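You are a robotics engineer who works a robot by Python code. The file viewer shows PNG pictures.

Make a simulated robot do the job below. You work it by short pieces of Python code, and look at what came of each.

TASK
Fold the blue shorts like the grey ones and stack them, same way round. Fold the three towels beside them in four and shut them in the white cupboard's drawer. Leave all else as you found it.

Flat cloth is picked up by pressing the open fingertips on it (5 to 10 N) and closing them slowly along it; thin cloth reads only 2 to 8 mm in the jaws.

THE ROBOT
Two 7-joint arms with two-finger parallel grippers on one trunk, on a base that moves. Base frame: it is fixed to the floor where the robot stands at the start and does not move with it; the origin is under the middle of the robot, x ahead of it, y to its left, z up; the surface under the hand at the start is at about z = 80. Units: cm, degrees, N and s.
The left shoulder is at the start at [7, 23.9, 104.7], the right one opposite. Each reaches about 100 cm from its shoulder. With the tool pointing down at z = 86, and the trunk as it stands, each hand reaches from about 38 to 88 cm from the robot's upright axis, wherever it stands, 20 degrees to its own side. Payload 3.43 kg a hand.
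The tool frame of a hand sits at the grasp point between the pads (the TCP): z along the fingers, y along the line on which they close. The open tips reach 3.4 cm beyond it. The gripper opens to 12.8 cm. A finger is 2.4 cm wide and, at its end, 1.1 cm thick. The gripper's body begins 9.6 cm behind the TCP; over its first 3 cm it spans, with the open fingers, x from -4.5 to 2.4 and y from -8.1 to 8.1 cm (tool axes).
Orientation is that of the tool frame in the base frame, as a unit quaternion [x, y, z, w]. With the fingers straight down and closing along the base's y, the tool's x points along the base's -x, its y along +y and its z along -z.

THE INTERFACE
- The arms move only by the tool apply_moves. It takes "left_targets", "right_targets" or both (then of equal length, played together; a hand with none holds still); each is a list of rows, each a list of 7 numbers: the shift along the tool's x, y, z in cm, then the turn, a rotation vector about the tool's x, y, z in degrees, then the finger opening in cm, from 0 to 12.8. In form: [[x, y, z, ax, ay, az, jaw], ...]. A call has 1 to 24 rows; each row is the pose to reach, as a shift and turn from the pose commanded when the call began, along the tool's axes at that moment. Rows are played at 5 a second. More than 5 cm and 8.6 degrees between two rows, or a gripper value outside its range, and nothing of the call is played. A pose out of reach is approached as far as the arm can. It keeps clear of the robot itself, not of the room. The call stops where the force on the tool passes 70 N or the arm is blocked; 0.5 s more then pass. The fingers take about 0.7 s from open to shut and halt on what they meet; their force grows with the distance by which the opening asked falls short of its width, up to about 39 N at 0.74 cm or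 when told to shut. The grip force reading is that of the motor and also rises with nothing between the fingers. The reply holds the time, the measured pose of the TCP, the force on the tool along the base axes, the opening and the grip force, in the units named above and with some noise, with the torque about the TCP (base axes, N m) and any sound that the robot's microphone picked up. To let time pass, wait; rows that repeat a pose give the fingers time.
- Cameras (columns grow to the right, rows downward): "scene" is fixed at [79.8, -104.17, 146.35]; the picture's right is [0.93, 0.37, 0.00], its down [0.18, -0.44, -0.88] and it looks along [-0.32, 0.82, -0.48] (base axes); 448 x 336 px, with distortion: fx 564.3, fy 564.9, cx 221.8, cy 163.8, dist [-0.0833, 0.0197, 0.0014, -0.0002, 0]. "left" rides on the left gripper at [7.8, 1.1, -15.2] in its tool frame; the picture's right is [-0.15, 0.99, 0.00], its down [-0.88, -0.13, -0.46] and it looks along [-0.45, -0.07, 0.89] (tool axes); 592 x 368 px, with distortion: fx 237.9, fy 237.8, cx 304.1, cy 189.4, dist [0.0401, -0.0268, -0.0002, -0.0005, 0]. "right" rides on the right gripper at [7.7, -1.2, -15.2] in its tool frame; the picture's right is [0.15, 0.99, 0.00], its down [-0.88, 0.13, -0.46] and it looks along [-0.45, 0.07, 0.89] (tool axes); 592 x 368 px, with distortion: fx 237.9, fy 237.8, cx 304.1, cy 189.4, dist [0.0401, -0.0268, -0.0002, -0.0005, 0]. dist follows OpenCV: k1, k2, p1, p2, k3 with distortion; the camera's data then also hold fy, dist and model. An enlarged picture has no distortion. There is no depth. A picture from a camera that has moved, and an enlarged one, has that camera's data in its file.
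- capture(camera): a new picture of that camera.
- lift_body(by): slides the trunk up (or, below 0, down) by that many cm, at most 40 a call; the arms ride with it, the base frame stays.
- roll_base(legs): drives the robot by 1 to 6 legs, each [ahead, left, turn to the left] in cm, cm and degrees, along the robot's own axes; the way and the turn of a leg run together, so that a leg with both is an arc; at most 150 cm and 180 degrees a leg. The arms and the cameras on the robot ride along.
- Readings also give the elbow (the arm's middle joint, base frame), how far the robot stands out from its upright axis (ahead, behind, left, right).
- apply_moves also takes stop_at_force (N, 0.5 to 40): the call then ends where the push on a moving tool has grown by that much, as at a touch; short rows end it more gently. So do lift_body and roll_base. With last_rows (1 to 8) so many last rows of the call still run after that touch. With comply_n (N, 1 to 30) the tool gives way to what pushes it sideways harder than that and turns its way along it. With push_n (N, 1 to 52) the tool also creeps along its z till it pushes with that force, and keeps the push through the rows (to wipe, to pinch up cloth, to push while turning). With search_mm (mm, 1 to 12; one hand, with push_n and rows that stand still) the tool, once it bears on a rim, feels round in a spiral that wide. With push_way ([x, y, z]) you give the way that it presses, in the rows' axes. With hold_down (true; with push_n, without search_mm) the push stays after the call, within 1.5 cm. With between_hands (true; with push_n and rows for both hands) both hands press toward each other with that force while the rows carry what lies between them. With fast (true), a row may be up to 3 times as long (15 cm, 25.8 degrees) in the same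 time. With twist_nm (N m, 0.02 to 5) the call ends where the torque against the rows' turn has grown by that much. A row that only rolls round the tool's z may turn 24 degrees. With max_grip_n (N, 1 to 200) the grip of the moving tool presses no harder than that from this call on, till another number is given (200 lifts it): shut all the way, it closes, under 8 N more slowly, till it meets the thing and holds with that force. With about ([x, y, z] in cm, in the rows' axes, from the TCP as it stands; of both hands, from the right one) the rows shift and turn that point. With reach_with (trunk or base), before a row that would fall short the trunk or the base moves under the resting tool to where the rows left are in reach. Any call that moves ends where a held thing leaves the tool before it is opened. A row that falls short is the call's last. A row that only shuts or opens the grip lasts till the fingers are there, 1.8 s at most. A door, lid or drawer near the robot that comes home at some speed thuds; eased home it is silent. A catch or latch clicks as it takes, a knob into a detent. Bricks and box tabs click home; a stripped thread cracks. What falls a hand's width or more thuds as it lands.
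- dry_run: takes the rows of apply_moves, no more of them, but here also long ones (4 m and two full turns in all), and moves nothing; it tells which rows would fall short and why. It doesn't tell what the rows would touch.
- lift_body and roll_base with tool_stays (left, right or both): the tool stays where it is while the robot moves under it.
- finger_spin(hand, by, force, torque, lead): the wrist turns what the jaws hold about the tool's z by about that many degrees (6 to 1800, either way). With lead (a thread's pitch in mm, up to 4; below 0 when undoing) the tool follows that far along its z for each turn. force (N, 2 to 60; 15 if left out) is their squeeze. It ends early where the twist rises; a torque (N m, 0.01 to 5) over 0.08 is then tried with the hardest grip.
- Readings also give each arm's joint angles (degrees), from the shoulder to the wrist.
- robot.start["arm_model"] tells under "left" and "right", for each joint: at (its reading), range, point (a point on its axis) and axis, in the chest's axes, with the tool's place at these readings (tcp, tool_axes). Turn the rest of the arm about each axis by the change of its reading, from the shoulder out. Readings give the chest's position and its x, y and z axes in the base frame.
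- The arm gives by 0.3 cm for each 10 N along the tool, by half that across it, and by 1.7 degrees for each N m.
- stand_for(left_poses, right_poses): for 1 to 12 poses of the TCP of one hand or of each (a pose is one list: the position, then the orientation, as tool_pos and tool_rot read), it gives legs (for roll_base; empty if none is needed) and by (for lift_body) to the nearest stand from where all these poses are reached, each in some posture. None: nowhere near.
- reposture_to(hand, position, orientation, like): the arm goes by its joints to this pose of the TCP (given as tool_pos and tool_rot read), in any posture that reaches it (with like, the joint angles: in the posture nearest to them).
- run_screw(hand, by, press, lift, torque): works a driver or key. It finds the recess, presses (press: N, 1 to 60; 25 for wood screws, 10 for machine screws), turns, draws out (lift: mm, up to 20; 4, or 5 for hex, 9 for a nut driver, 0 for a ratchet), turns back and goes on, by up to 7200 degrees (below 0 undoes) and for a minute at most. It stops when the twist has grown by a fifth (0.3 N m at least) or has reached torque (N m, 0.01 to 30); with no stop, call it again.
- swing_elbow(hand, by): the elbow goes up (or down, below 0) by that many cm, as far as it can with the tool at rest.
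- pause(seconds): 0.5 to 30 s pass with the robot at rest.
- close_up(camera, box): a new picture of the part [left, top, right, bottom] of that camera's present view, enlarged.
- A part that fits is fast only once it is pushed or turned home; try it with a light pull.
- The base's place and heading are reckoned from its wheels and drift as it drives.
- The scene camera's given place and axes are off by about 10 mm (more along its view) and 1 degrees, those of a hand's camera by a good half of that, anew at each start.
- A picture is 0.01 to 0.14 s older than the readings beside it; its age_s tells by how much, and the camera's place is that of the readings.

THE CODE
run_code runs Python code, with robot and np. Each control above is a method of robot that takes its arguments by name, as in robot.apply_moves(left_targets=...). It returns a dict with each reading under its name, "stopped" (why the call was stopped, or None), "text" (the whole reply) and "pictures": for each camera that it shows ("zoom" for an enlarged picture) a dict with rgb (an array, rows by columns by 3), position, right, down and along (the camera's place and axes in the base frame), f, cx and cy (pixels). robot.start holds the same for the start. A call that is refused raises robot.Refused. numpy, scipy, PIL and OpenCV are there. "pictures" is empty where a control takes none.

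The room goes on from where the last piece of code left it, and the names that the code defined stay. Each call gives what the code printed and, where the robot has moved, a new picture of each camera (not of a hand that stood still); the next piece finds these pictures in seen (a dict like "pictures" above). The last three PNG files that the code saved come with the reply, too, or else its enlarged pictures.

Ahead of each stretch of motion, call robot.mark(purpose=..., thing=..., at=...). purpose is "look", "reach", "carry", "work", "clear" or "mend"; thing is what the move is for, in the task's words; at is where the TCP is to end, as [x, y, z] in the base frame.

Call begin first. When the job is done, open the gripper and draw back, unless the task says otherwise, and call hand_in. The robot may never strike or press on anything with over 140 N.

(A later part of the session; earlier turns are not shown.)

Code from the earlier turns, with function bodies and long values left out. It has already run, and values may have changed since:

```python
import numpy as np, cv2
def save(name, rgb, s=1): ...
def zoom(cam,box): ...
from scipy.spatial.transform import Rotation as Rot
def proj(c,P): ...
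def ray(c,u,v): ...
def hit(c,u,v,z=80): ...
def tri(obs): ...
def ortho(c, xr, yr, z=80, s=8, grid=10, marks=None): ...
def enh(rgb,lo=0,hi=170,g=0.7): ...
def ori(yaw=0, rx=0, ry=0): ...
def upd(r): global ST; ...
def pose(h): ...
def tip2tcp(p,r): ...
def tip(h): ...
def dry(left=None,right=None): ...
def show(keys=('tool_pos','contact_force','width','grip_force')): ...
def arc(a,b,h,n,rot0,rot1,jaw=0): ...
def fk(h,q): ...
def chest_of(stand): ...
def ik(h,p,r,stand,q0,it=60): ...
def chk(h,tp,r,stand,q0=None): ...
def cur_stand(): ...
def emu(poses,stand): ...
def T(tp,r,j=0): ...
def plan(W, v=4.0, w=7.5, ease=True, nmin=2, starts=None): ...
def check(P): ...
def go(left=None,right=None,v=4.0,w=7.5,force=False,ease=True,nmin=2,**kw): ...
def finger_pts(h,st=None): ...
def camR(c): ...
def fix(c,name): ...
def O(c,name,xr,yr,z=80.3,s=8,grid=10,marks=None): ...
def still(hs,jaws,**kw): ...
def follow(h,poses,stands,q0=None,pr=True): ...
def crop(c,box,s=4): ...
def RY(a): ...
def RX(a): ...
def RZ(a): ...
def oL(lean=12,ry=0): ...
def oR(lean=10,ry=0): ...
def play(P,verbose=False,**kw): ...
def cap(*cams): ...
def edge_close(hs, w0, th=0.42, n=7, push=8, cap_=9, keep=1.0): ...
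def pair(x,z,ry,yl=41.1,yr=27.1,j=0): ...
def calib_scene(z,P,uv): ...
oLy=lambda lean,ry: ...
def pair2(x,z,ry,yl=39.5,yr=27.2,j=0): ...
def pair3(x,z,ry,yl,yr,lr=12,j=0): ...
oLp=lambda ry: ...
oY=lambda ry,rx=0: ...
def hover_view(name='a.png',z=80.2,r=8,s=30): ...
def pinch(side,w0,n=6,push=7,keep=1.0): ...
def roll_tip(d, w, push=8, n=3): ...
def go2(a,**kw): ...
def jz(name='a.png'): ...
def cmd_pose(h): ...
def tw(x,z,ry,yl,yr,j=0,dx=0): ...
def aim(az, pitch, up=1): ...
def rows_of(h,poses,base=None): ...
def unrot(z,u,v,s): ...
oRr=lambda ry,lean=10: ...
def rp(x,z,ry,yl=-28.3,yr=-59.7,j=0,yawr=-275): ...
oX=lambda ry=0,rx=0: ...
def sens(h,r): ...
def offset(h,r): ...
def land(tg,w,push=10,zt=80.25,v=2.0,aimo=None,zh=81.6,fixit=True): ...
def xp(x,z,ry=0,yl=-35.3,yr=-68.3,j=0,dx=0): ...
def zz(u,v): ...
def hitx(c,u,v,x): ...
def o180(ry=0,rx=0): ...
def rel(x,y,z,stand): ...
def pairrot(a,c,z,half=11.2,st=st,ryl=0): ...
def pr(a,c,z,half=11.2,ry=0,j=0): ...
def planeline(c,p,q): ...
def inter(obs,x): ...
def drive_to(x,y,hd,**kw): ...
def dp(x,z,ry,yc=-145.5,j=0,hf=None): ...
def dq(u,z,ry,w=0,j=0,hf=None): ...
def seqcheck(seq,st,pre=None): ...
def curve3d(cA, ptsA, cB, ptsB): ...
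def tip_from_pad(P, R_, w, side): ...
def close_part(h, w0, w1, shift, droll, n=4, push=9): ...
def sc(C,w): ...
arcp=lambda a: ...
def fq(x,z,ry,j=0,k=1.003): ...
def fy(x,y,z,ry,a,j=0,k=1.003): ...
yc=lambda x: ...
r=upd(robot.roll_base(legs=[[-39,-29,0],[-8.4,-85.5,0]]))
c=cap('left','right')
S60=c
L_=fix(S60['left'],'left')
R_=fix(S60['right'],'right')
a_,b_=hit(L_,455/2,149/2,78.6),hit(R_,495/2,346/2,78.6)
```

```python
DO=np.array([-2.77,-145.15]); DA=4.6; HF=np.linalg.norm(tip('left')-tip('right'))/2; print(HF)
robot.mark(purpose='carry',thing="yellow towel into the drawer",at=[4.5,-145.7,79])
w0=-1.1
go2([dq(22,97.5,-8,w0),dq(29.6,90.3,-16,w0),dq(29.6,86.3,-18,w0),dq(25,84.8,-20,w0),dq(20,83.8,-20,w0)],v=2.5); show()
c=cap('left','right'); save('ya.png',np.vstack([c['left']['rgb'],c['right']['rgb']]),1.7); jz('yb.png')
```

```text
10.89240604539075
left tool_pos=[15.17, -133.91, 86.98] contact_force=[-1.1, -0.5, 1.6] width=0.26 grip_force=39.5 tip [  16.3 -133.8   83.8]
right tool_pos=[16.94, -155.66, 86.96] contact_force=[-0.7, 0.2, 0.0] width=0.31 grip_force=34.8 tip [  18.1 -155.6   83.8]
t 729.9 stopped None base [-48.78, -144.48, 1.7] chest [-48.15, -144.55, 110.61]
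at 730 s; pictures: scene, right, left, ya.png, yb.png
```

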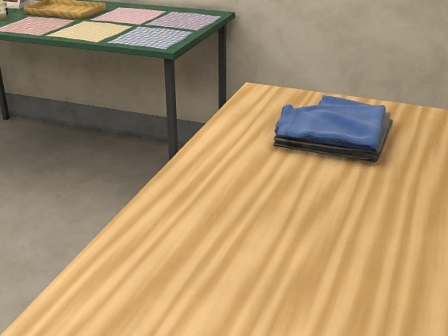

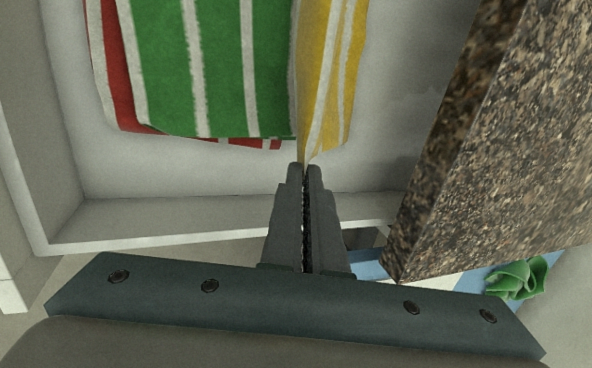

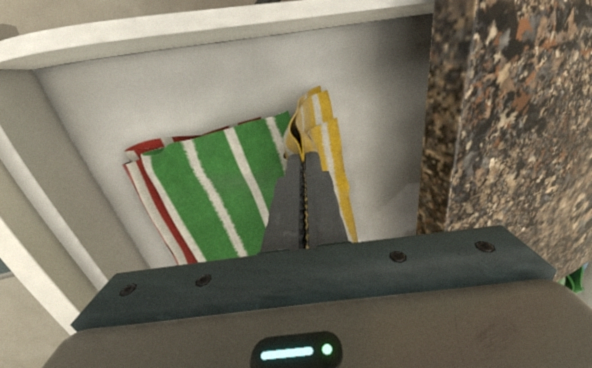

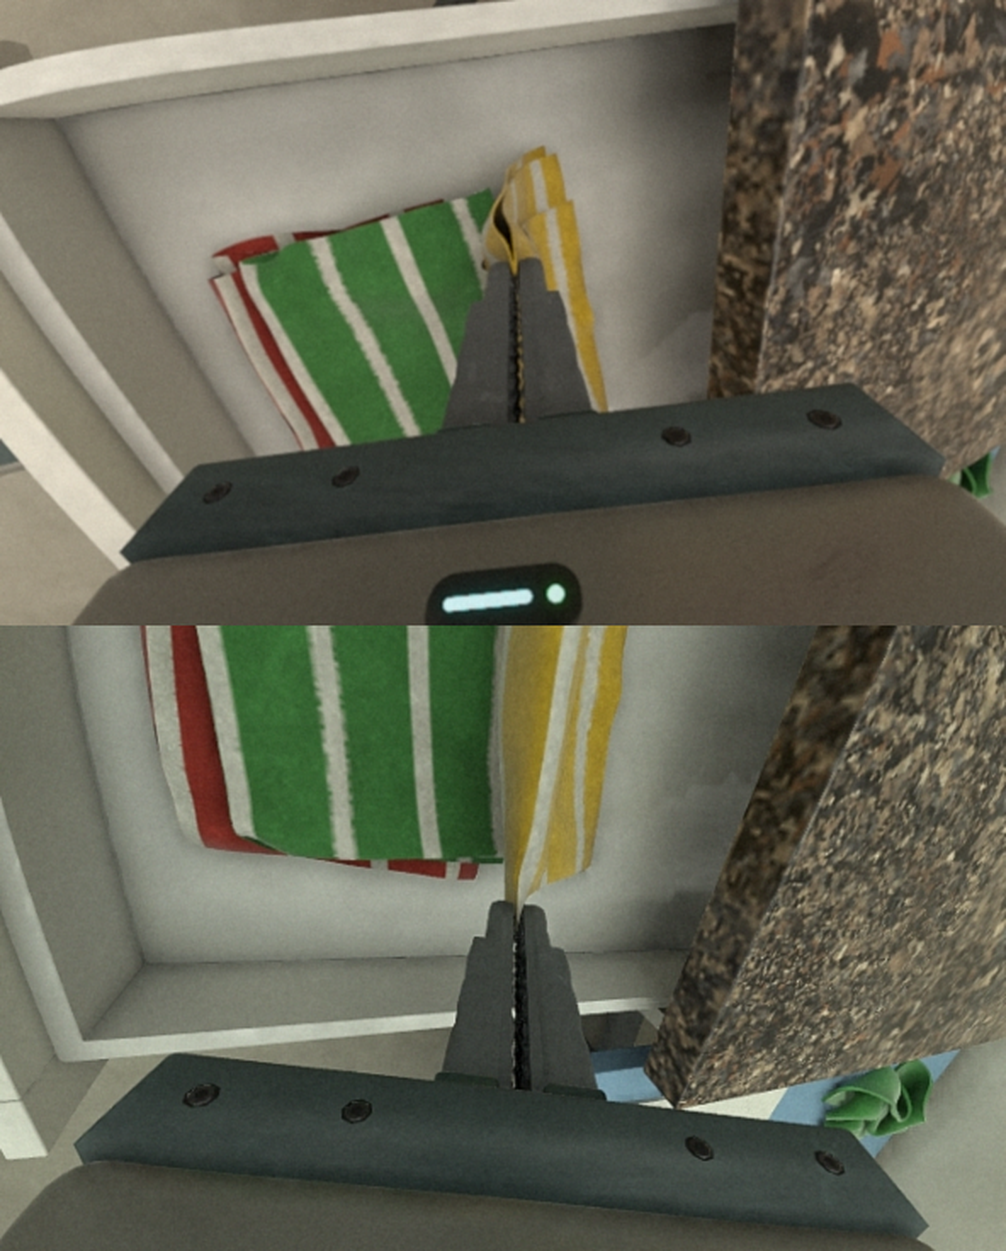

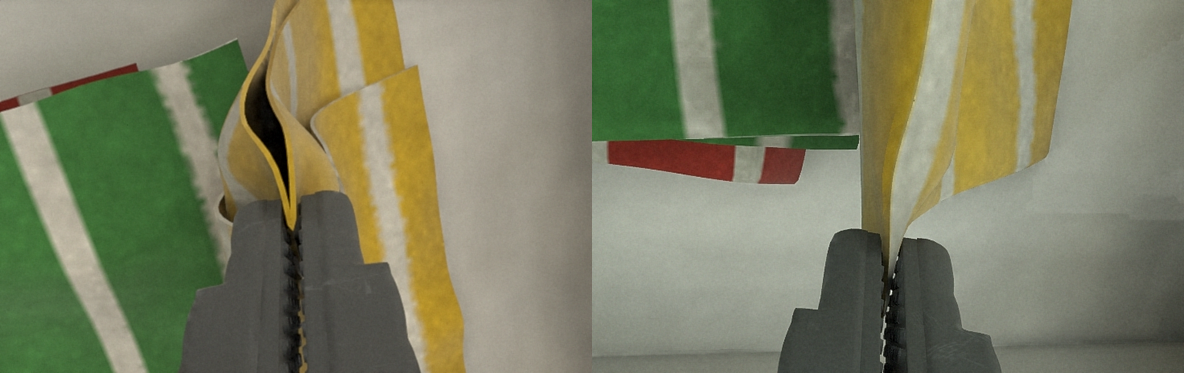

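```python
go2([dq(14,79.7,-20,w0-0.3),dq(8.6,75.7,-21,w0-0.4)],v=2.2); show()
c=cap('left','right'); save('ya.png',np.vstack([c['left']['rgb'],c['right']['rgb']]),1.7); save('yb.png',zoom('left',[260,75,460,205])['rgb'],2)
```

```text
left tool_pos=[3.84, -135.25, 78.87] contact_force=[-0.5, -0.1, 1.0] width=0.29 grip_force=38.8 tip [   5.  -135.2   75.7]
right tool_pos=[5.61, -156.94, 78.87] contact_force=[0.0, 0.4, 0.4] width=0.31 grip_force=34.9 tip [   6.8 -156.8   75.7]
t 732.2 stopped None base [-48.78, -144.48, 1.7] chest [-48.2, -144.56, 110.64]
at 733 s; pictures: scene, right, left, ya.png, yb.png
```

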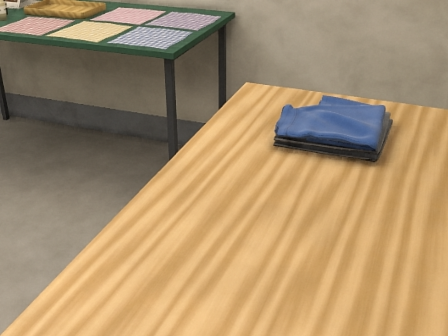

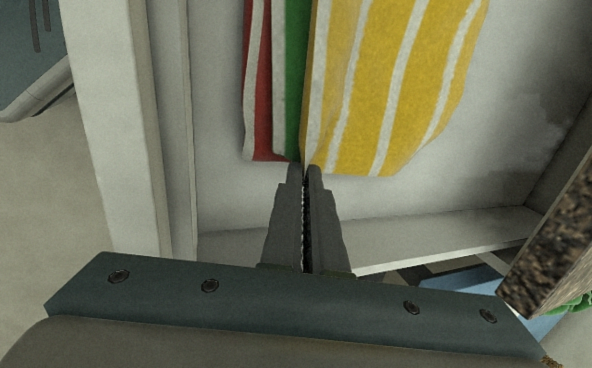

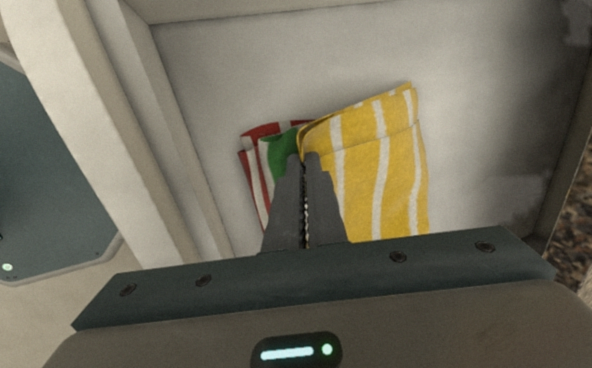

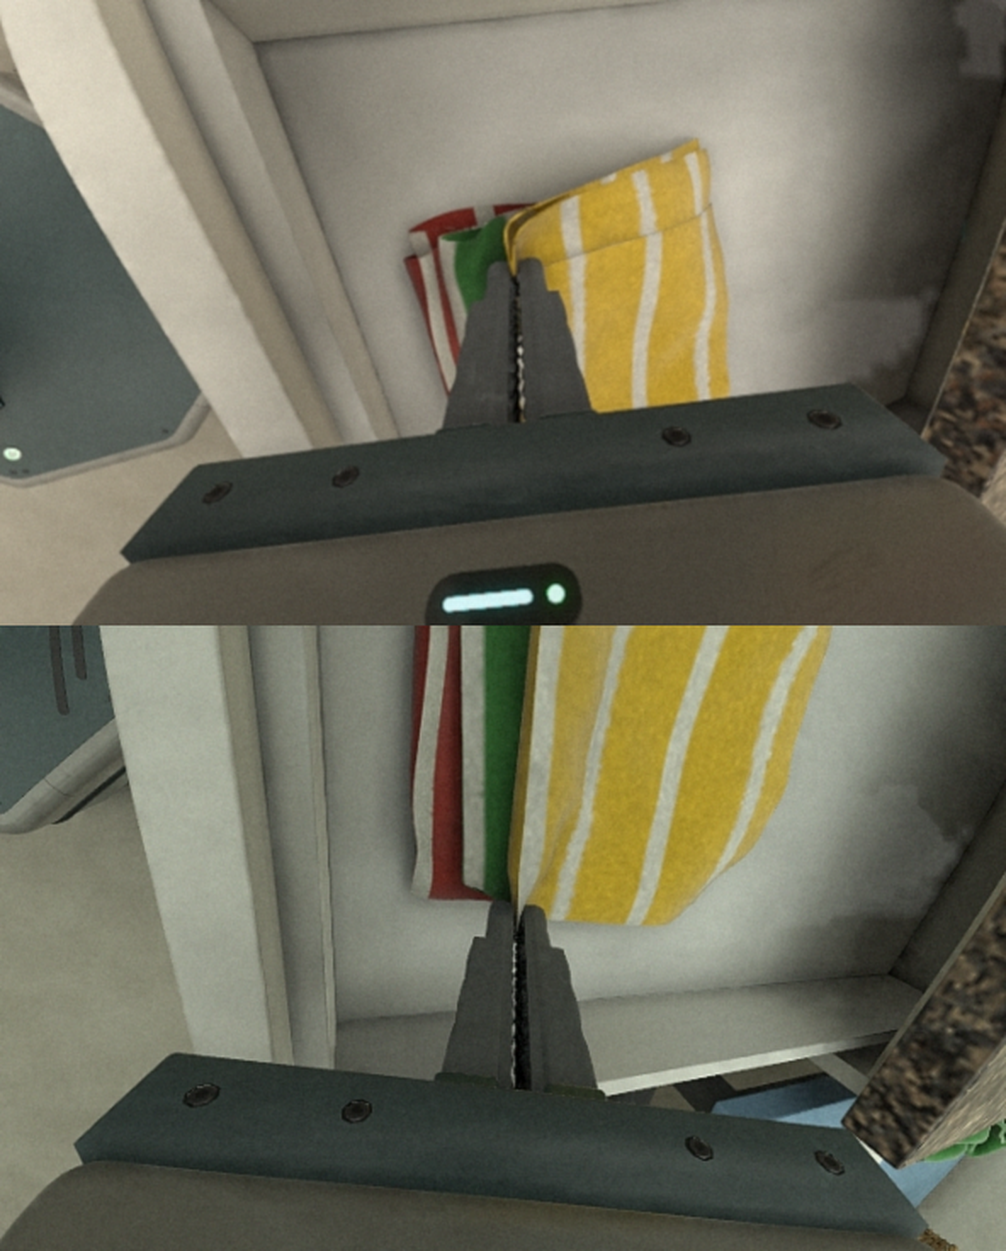

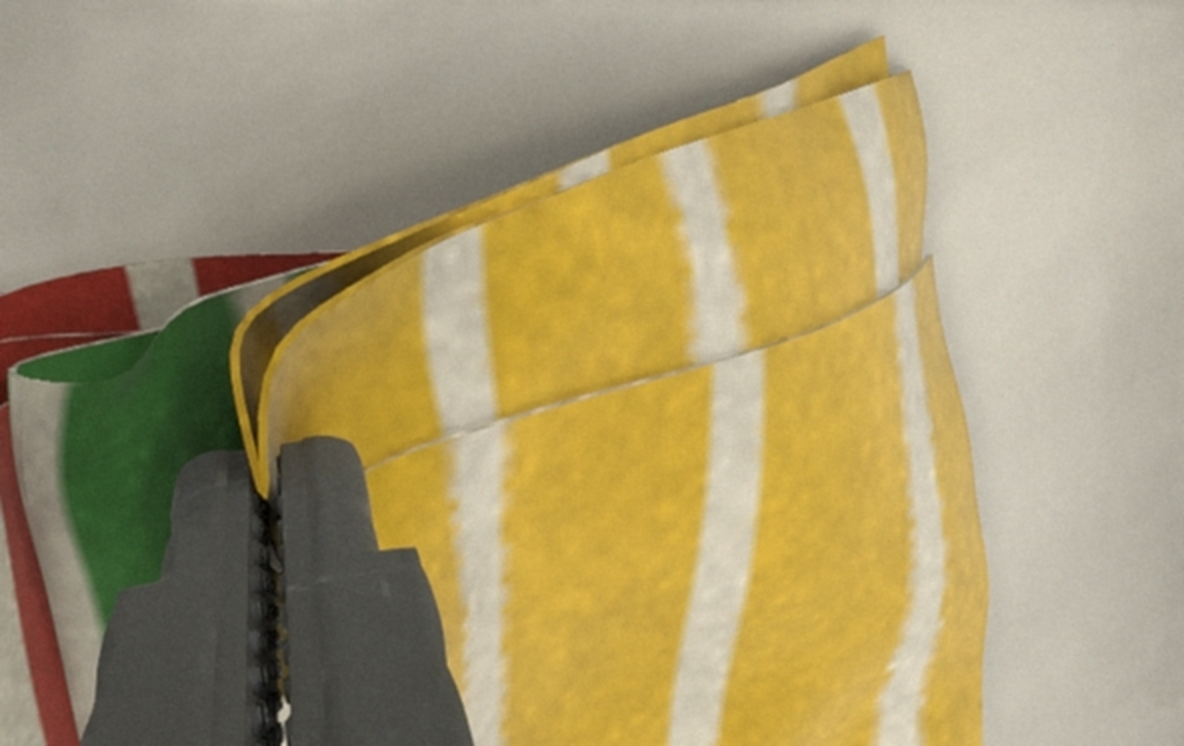

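```python
zr=zoom('right',[230,60,490,200]); save('ya.png',zr['rgb'],2)
S61=c
save('yb.png',np.hstack([O(c['left'],'left',(-5,33),(-165,-124),z=73,s=16,grid=5),O(c['right'],'right',(-5,33),(-165,-124),z=73,s=16,grid=5)]))
M=Rot.from_euler('z',DA,degrees=True)
def uw(p): q=M.inv().apply([p[0]-DO[0],p[1]-DO[1],0]); return np.array([q[0],q[1],p[2]]).round(1)
def hitw(c,u,v,w):
    d=ray(c,u,v); p=np.asarray(c['position']); n=M.apply([0,1,0]); t=(w-np.dot(p-[*DO,0],n))/np.dot(d,n); return p+d*t
R_=fix(c['right'],'right'); L_=fix(c['left'],'left')
print(uw(R_['position']),uw(L_['position']),uw(tip('right')),uw(tip('left')))
for px in [(565,920),(635,925),(665,924),(712,878),(748,850)]:
    u,v=px[0]/1.7,px[1]/1.7-368
    print(px,[uw(hit(R_,u,v,z)) for z in (71.6,73,74.5)])
zl=fix(zoom('left',[260,75,460,205]),'left')
for px in [(365,467),(470,425),(600,392),(740,352),(895,290),(930,257)]:
    print(px,[uw(hit(zl,px[0]/2,px[1]/2,z)) for z in (71.6,73,74.5)])
```

```text
[ 1.2 -4.5 92.3] [ 3.  16.9 93.5] [  8.6 -12.4  75.7] [ 8.6  9.3 75.7]
(565, 920) [array([ 13.8, -14. ,  71.6]), array([ 13. , -13.4,  73. ]), array([ 12.1, -12.7,  74.5])]
(635, 925) [array([ 19.4, -14.4,  71.6]), array([ 18.2, -13.7,  73. ]), array([ 16.9, -13. ,  74.5])]
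(665, 924) [array([ 22. , -14.4,  71.6]), array([ 20.6, -13.7,  73. ]), array([ 19.1, -13. ,  74.5])]
(712, 878) [array([ 24.7, -10.9,  71.6]), array([ 23.2, -10.4,  73. ]), array([ 21.4, -10. ,  74.5])]
(748, 850) [array([27. , -8.8, 71.6]), array([25.3, -8.5, 73. ]), array([23.4, -8.2, 74.5])]
(365, 467) [array([11.7,  8.2, 71.6]), array([11.2,  8.8, 73. ]), array([10.6,  9.4, 74.5])]
(470, 425) [array([13.9,  8.5, 71.6]), array([13.2,  9. , 73. ]), array([12.4,  9.6, 74.5])]
(600, 392) [array([16.6,  8.4, 71.6]), array([15.7,  9. , 73. ]), array([14.8,  9.6, 74.5])]
(740, 352) [array([19.8,  8.5, 71.6]), array([18.7,  9. , 73. ]), array([17.5,  9.6, 74.5])]
(895, 290) [array([23.4,  8.9, 71.6]), array([22.1,  9.4, 73. ]), array([20.7,  9.9, 74.5])]
(930, 257) [array([24.2,  9.4, 71.6]), array([22.9,  9.8, 73. ]), array([21.4, 10.4, 74.5])]
at 733 s; pictures: ya.png, yb.png
```

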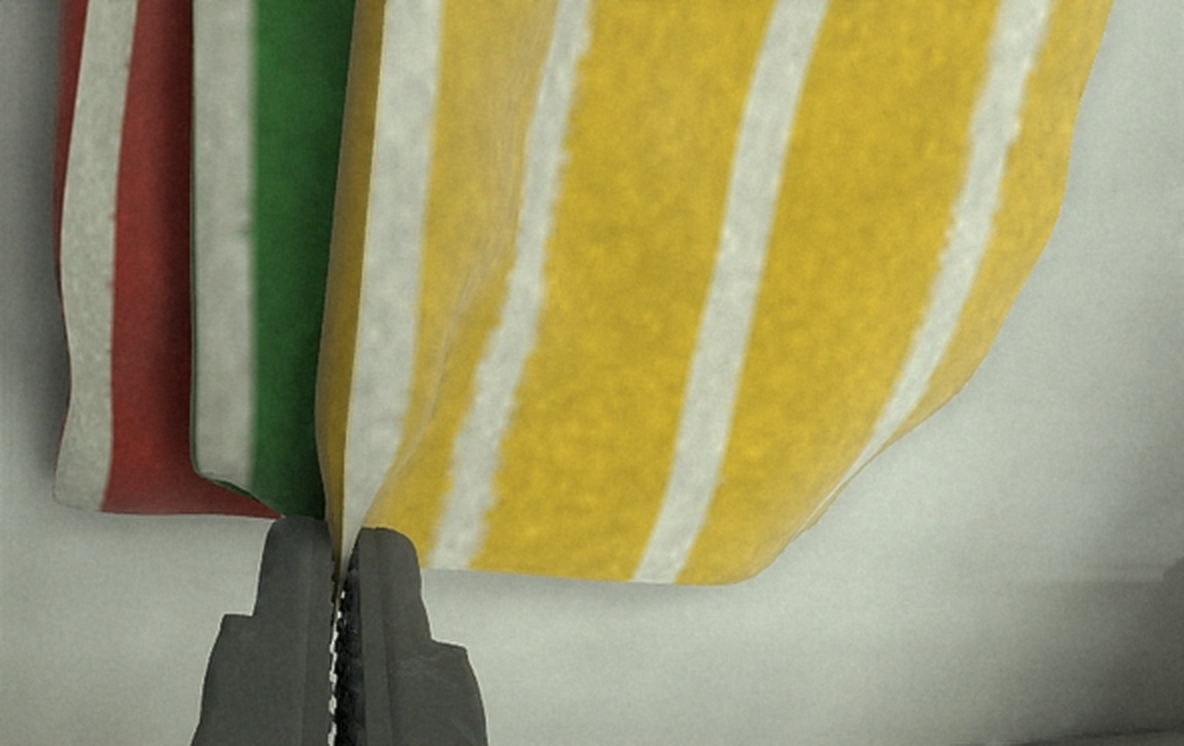

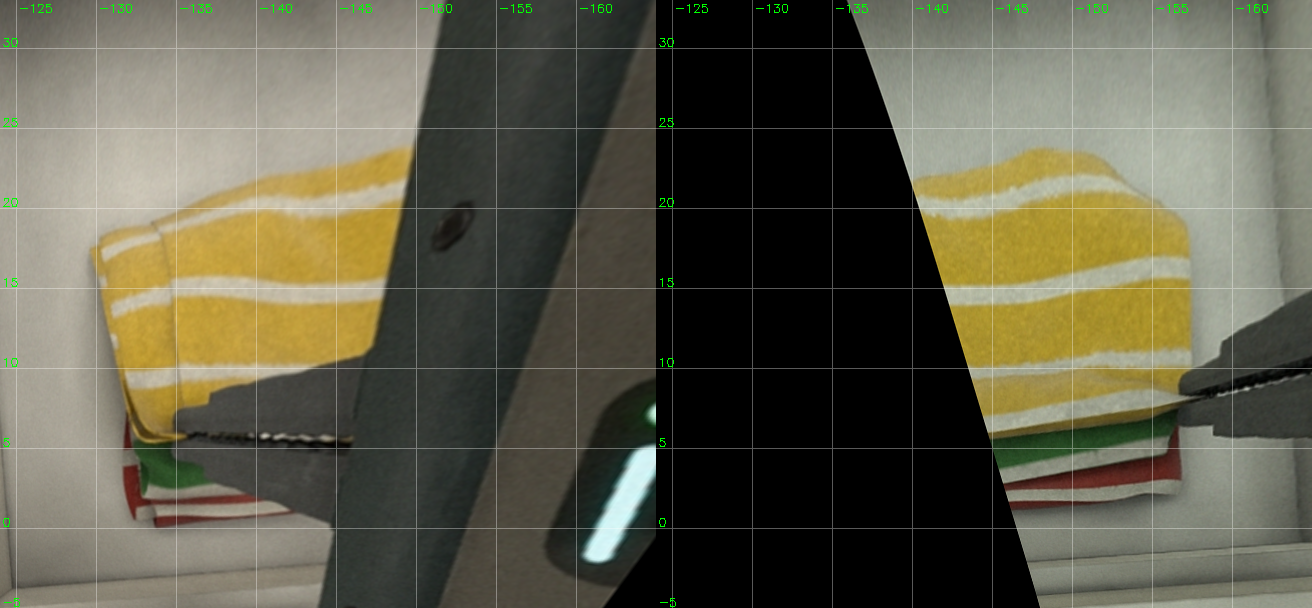

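```python
robot.mark(purpose='mend',thing="yellow towel (lift it off the green one's curled edge)",at=[25.5,-144,94])
go2([dq(14,80,-20,w0-0.3),dq(21.5,85,-20,w0-0.2),dq(27,88.5,-19,w0),dq(29.3,91,-18,w0)],v=2.5); show()
c=cap('left','right'); S62=c; save('ya.png',np.vstack([c['left']['rgb'],c['right']['rgb']]),1.7)
save('yb.png',zoom('left',[150,90,340,230])['rgb'],2); save('yc.png',zoom('right',[150,0,350,160])['rgb'],2)
```

```text
left tool_pos=[24.51, -133.14, 94.3] contact_force=[-0.7, -0.6, 0.6] width=0.26 grip_force=39.4 tip [  25.6 -133.1   91.1]
right tool_pos=[26.18, -154.76, 94.35] contact_force=[-1.2, 0.2, -0.3] width=0.31 grip_force=35.3 tip [  27.3 -154.7   91.1]
t 736.0 stopped None base [-48.78, -144.48, 1.7] chest [-48.11, -144.54, 110.54]
at 738 s; pictures: scene, right, left, ya.png, yb.png, yc.png
```

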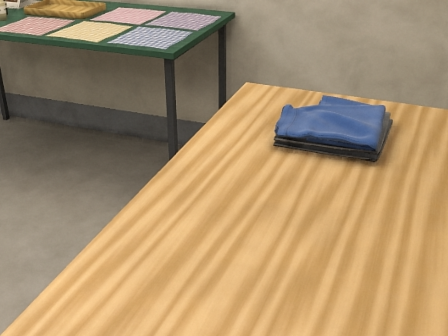

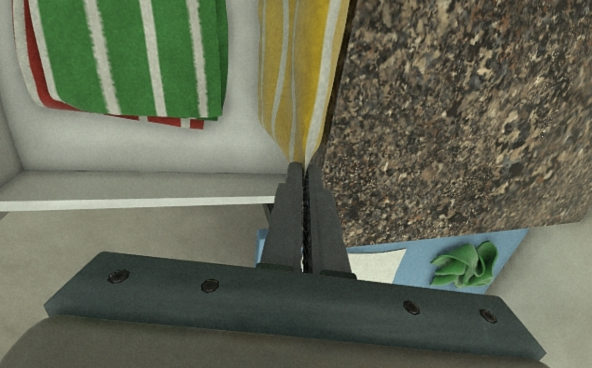

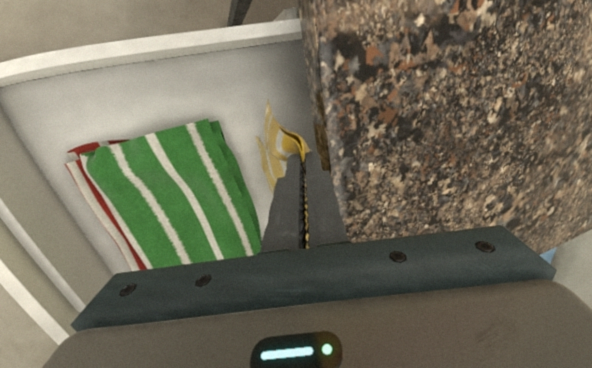

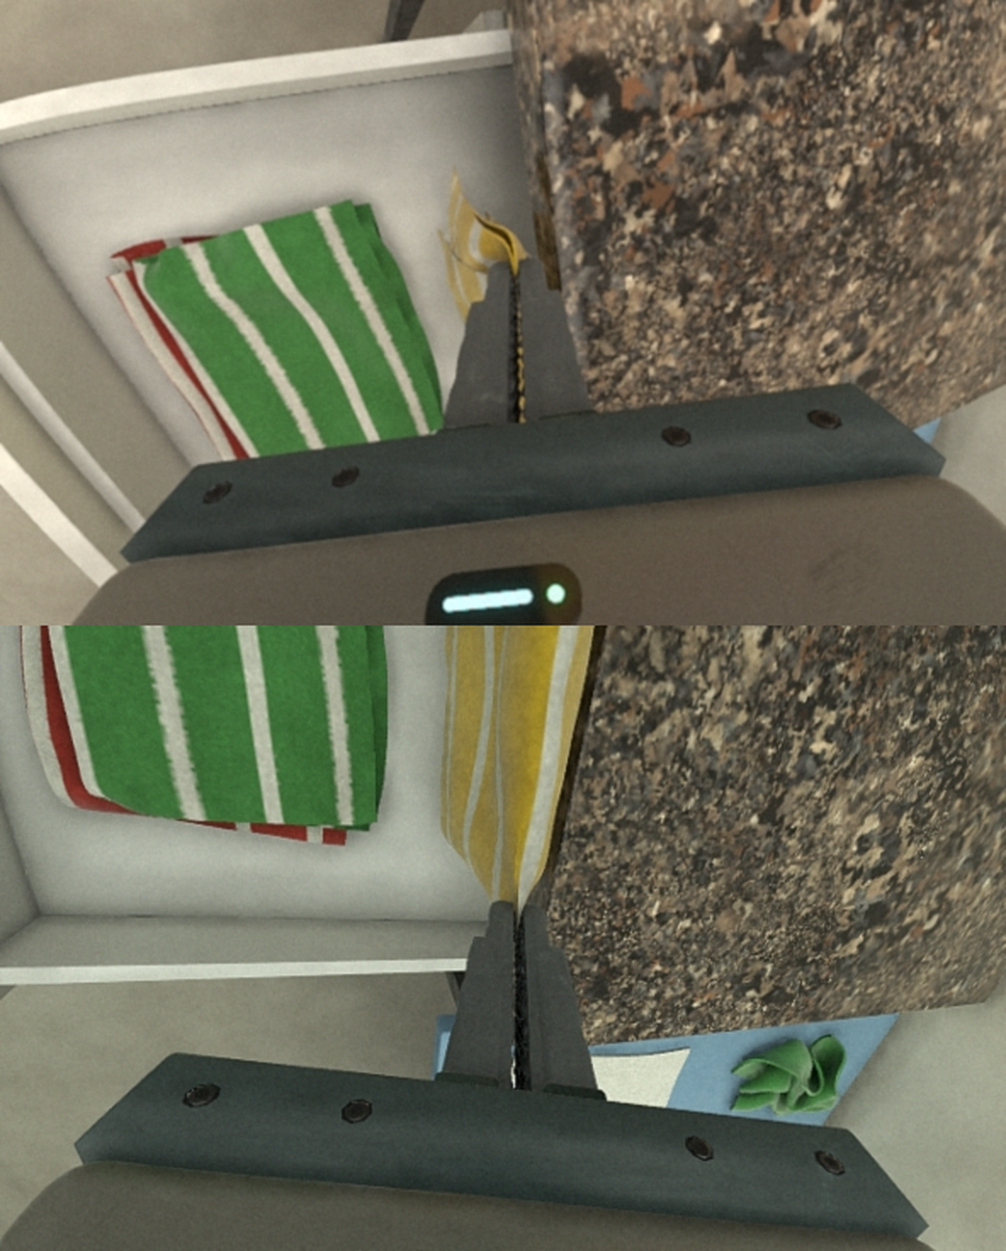

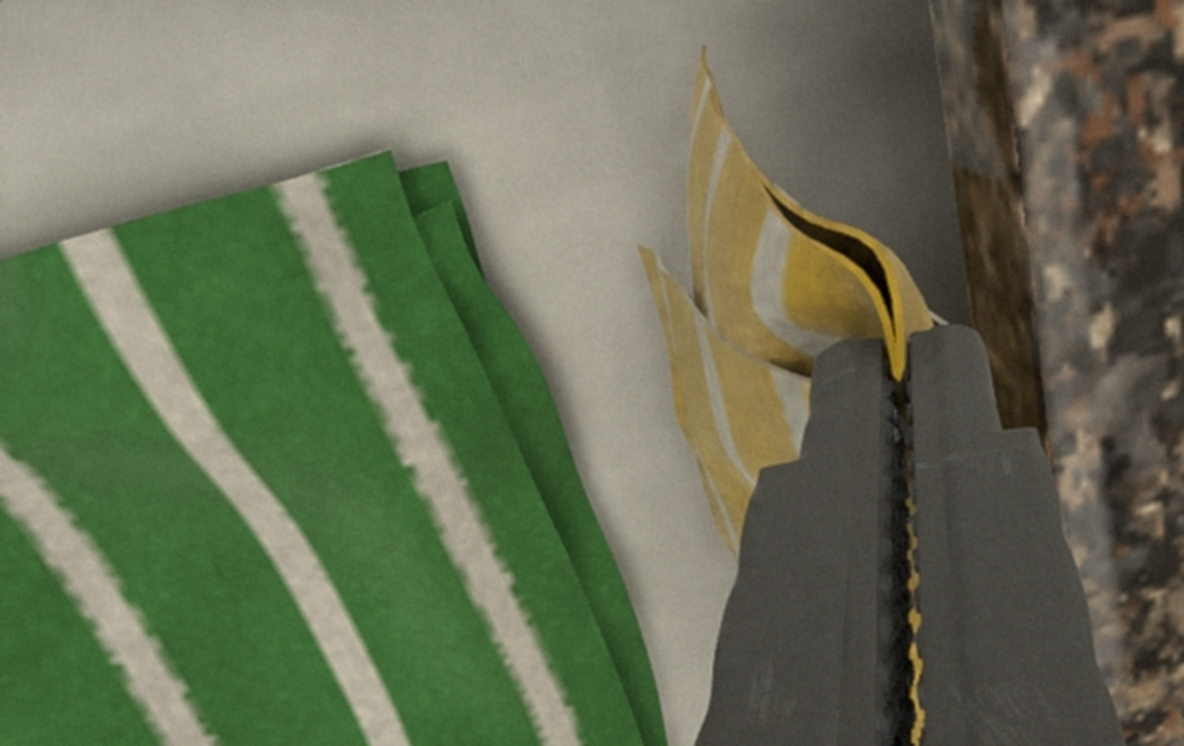

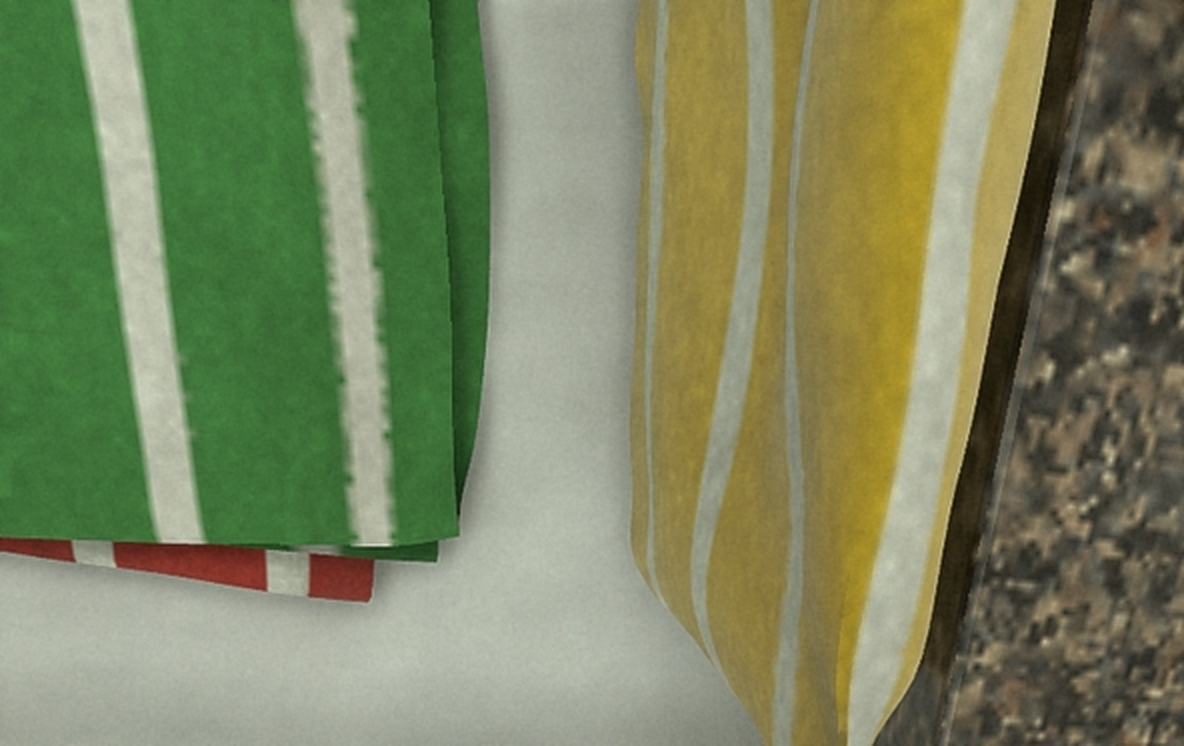

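```python
L0=fix(S60['left'],'left'); R0_=fix(S60['right'],'right'); L2=fix(S62['left'],'left'); R2=fix(S62['right'],'right')
zl=fix(zoom('left',[150,90,340,230]),'left'); zr=fix(zoom('right',[150,0,350,160]),'right')
print(zl['rgb'].shape,zr['rgb'].shape)
def T(n,obs):
    p,e=tri(obs); print(n,uw(p),e)
T('green top far left',[(L0,723/2,184/2),(zl,391/2,151/2)])
T('green low far left',[(L0,741/2,210/2),(zl,447/2,161/2)])
T('green top far right',[(L0,770/2,398/2),(R0_,760/2,258/2),(zr,458/2,537/2)])
T('green low far right',[(R0_,735/2,266/2),(zr,438/2,561/2)])
T('red far right',[(R0_,712/2,277/2),(zr,371/2,602/2),(L0,734/2,415/2)])
L1=fix(S61['left'],'left')
T('green near left',[(L1,440/1.7,235/1.7),(L2,133/1.7,263/1.7)])
T('red near left',[(L1,409/1.7,229/1.7),(L2,112/1.7,257/1.7),(L0,543/2,227/2)])
T('stripe2 left',[(L0,650/2,205/2),(zl,85/2,234/2)])
T('stripe2 right',[(R0_,684/2,258/2),(zr,181/2,542/2),(L0,705/2,418/2)])
```

```text
(373, 592, 3) (373, 592, 3)
green top far left [21.6 13.  73.8] [0.07, 0.07]
green low far left [22.7 11.8 76.2] [1.07, 1.07]
green top far right [ 24.  -10.6  75. ] [0.52, 0.32, 0.7]
green low far right [ 22.9 -12.2  72.5] [0.01, 0.01]
red far right [ 20.9 -13.7  71.7] [0.1, 0.09, 0.18]
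green near left [ 5.8 11.7 73. ] [0.2, 0.2]
red near left [ 4.3 12.3 72.3] [0.12, 0.23, 0.24]
stripe2 left [14.7 12.7 75.3] [0.01, 0.01]
stripe2 right [ 16.9 -11.4  75.2] [0.21, 0.29, 0.19]
at 738 s; pictures: 1117_zoom.png, 1118_zoom.png
```

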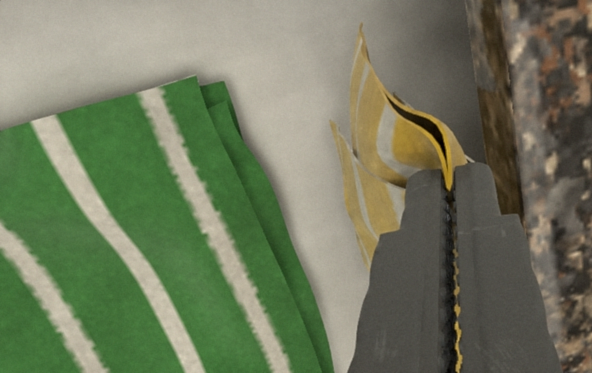

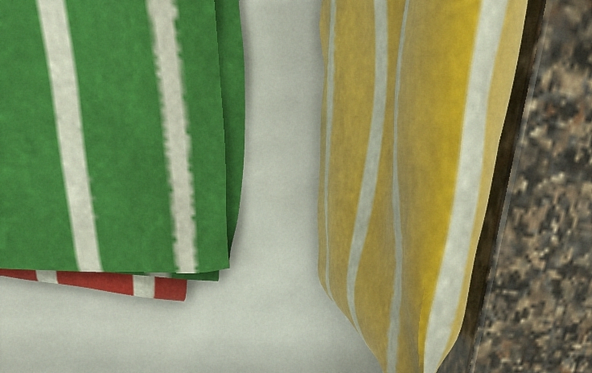

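```python
def dq2(da,*a,**k):
    global DA
    old=DA; DA=da
    try: return dq(*a,**k)
    finally: DA=old
robot.mark(purpose='carry',thing="yellow towel into the drawer",at=[2.2,-135,79.2])
seq=[dq2(4.6,29.3,86.5,-18,-0.9),dq2(5.5,25,85.6,-20,-1.0),dq2(6.5,19,84.9,-20,-1.2),dq2(7,12.5,80.3,-20,-1.2),dq2(7,7.0,76.0,-21,-1.0)]
go2(seq,v=2.3); show()
c=cap('left','right'); S63=c; save('ya.png',np.vstack([c['left']['rgb'],c['right']['rgb']]),1.7); save('yb.png',zoom('left',[240,65,460,205])['rgb'],2); save('yc.png',zoom('right',[240,30,520,200])['rgb'],2)
```

```text
Traceback (most recent call last):
  File "code244", line 8, in <module>
    go2(seq,v=2.3); show()
    ~~~^^^^^^^^^^^
  File "code78", line 4, in go2
    def go2(a,**kw): return go(left=[p[0] for p in a],right=[p[1] for p in a],**kw)
                            ~~^^^^^^^^^^^^^^^^^^^^^^^^^^^^^^^^^^^^^^^^^^^^^^^^^^^^^
  File "code10", line 51, in go
    P=plan(W,v,w,ease,nmin)
  File "code10", line 24, in plan
    out[h]=[T(F[h][0](x),F[h][1](x),float(F[h][2](x))) for x in ts]
            ~^^^^^^^^^^^^^^^^^^^^^^^^^^^^^^^^^^^^^^^^^
TypeError: T() takes 2 positional arguments but 3 were given
at 738 s; pictures: none, as the robot has not moved
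```

```python
def T(tp,r,j=0): return (tip2tcp(tp,r),r,j)
robot.mark(purpose='carry',thing="yellow towel into the drawer",at=[2.2,-135,79.2])
go2(seq,v=2.3); show()
c=cap('left','right'); S63=c; save('ya.png',np.vstack([c['left']['rgb'],c['right']['rgb']]),1.7); save('yb.png',zoom('left',[240,65,460,205])['rgb'],2); save('yc.png',zoom('right',[240,30,520,200])['rgb'],2)
```

```text
left tool_pos=[1.75, -134.6, 79.33] contact_force=[0.2, 0.4, 1.3] width=0.26 grip_force=39.2 tip [   2.9 -134.4   76.1]
right tool_pos=[4.42, -156.3, 79.32] contact_force=[-1.0, 0.4, 0.2] width=0.31 grip_force=35.3 tip [   5.6 -156.2   76.1]
t 741.9 stopped None base [-48.78, -144.48, 1.7] chest [-48.21, -144.57, 110.67]
at 742 s; pictures: scene, right, left, ya.png, yb.png, yc.png
```

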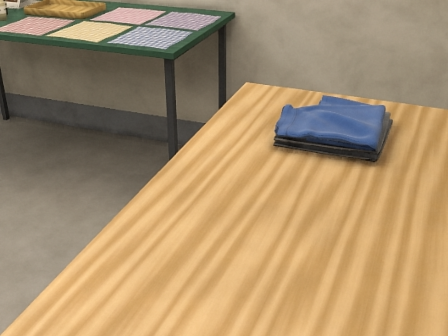

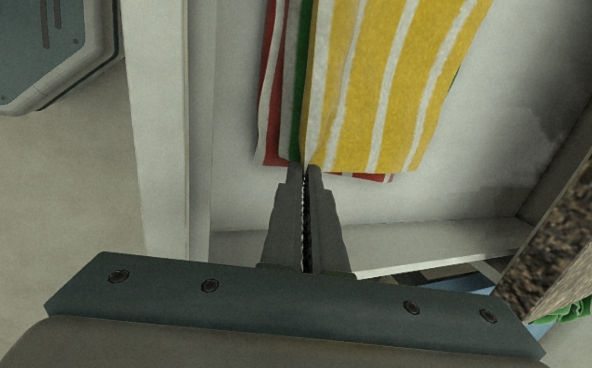

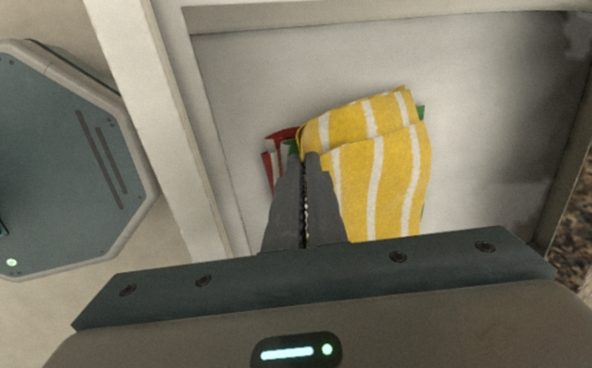

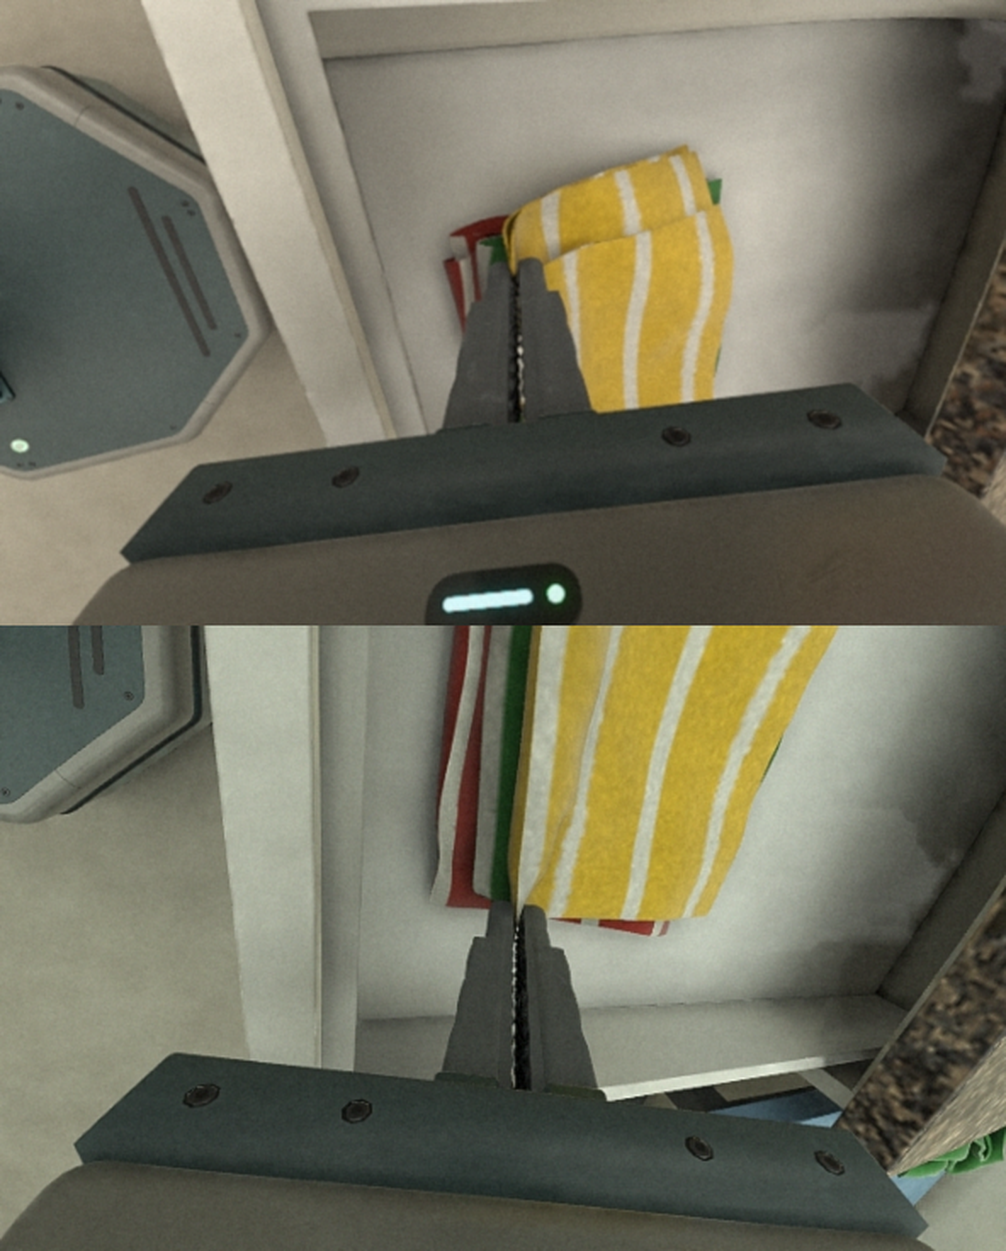

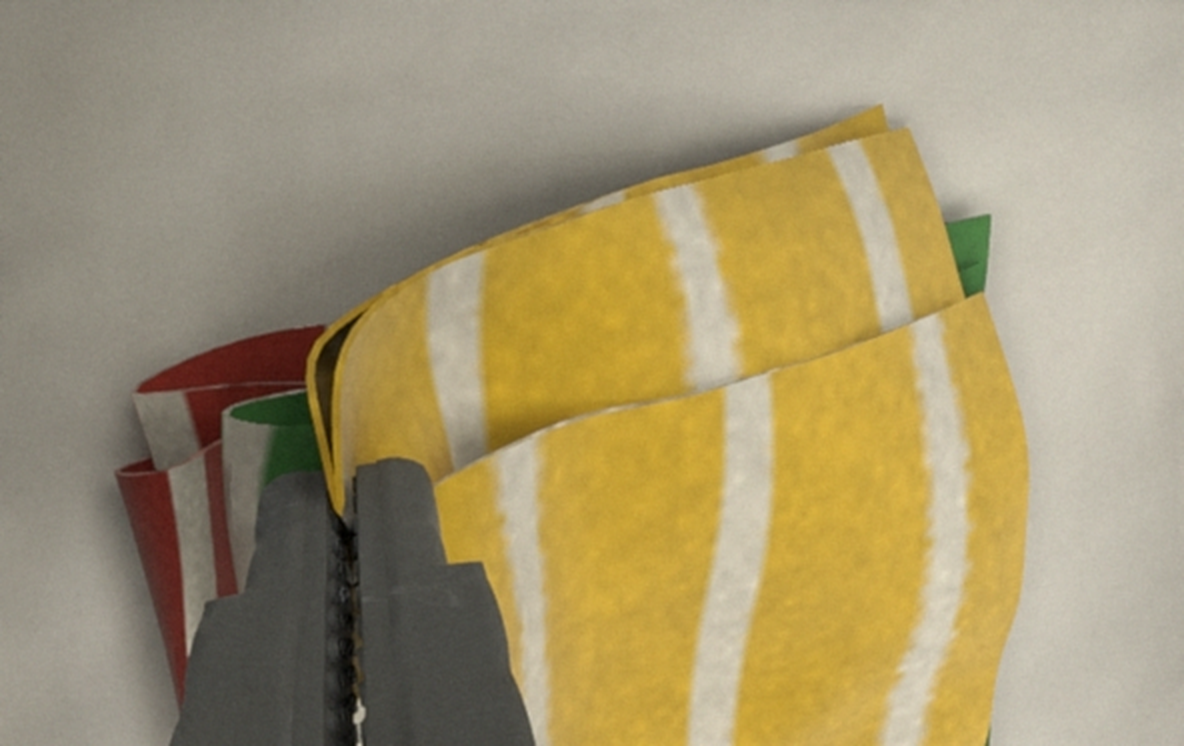

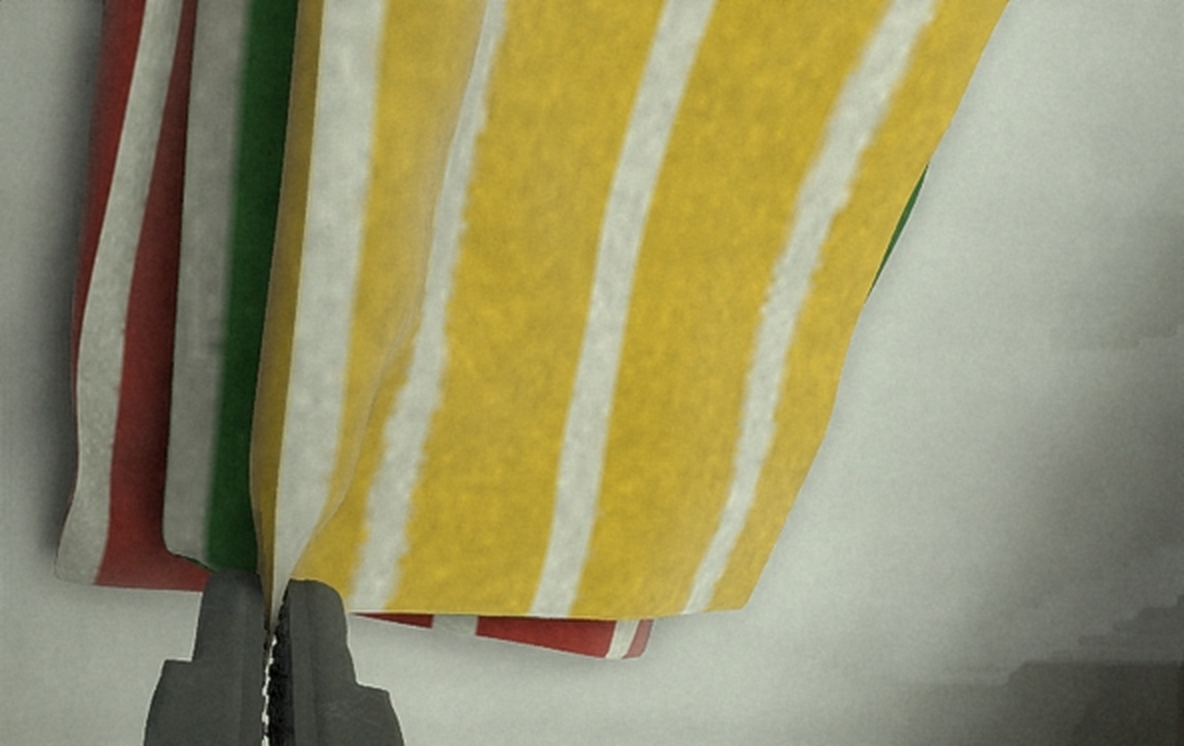

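```python
robot.mark(purpose='clear',thing="yellow towel",at=[9,-132,96])
still(['left','right'],[1.8,2.8])
go2([dq2(7,5.7,79.4,-21,-1.0,j=2.8),dq2(6,7,85.5,-14,-1.0,j=3.5),dq2(4.6,13,93,-5,0,j=5.5,hf=13)],v=3); show()
c=cap('left','right'); S64=c
save('ya.png',np.hstack([O(c['left'],'left',(-8,30),(-168,-122),z=74,s=13,grid=5),O(c['right'],'right',(-8,30),(-168,-122),z=74,s=13,grid=5)]))
save('yb.png',zoom('left',[215,95,405,225])['rgb'],2); save('yc.png',zoom('right',[215,10,415,150])['rgb'],2)
```

```text
['left_mean force: [0.08, 0.3, 1.21]', 'right_mean force: [-0.93, 0.32, 0.31]']
left tool_pos=[8.9, -130.92, 96.4] contact_force=[0.4, -0.6, 1.2] width=5.59 grip_force=0.2 tip [   9.2 -130.9   93. ]
right tool_pos=[10.96, -156.95, 96.31] contact_force=[-1.4, 0.1, 0.0] width=5.56 grip_force=0.1 tip [  11.2 -156.9   92.9]
t 746.0 stopped None base [-48.78, -144.48, 1.7] chest [-48.19, -144.54, 110.64]
at 746 s; pictures: scene, right, left, ya.png, yb.png, yc.png
```

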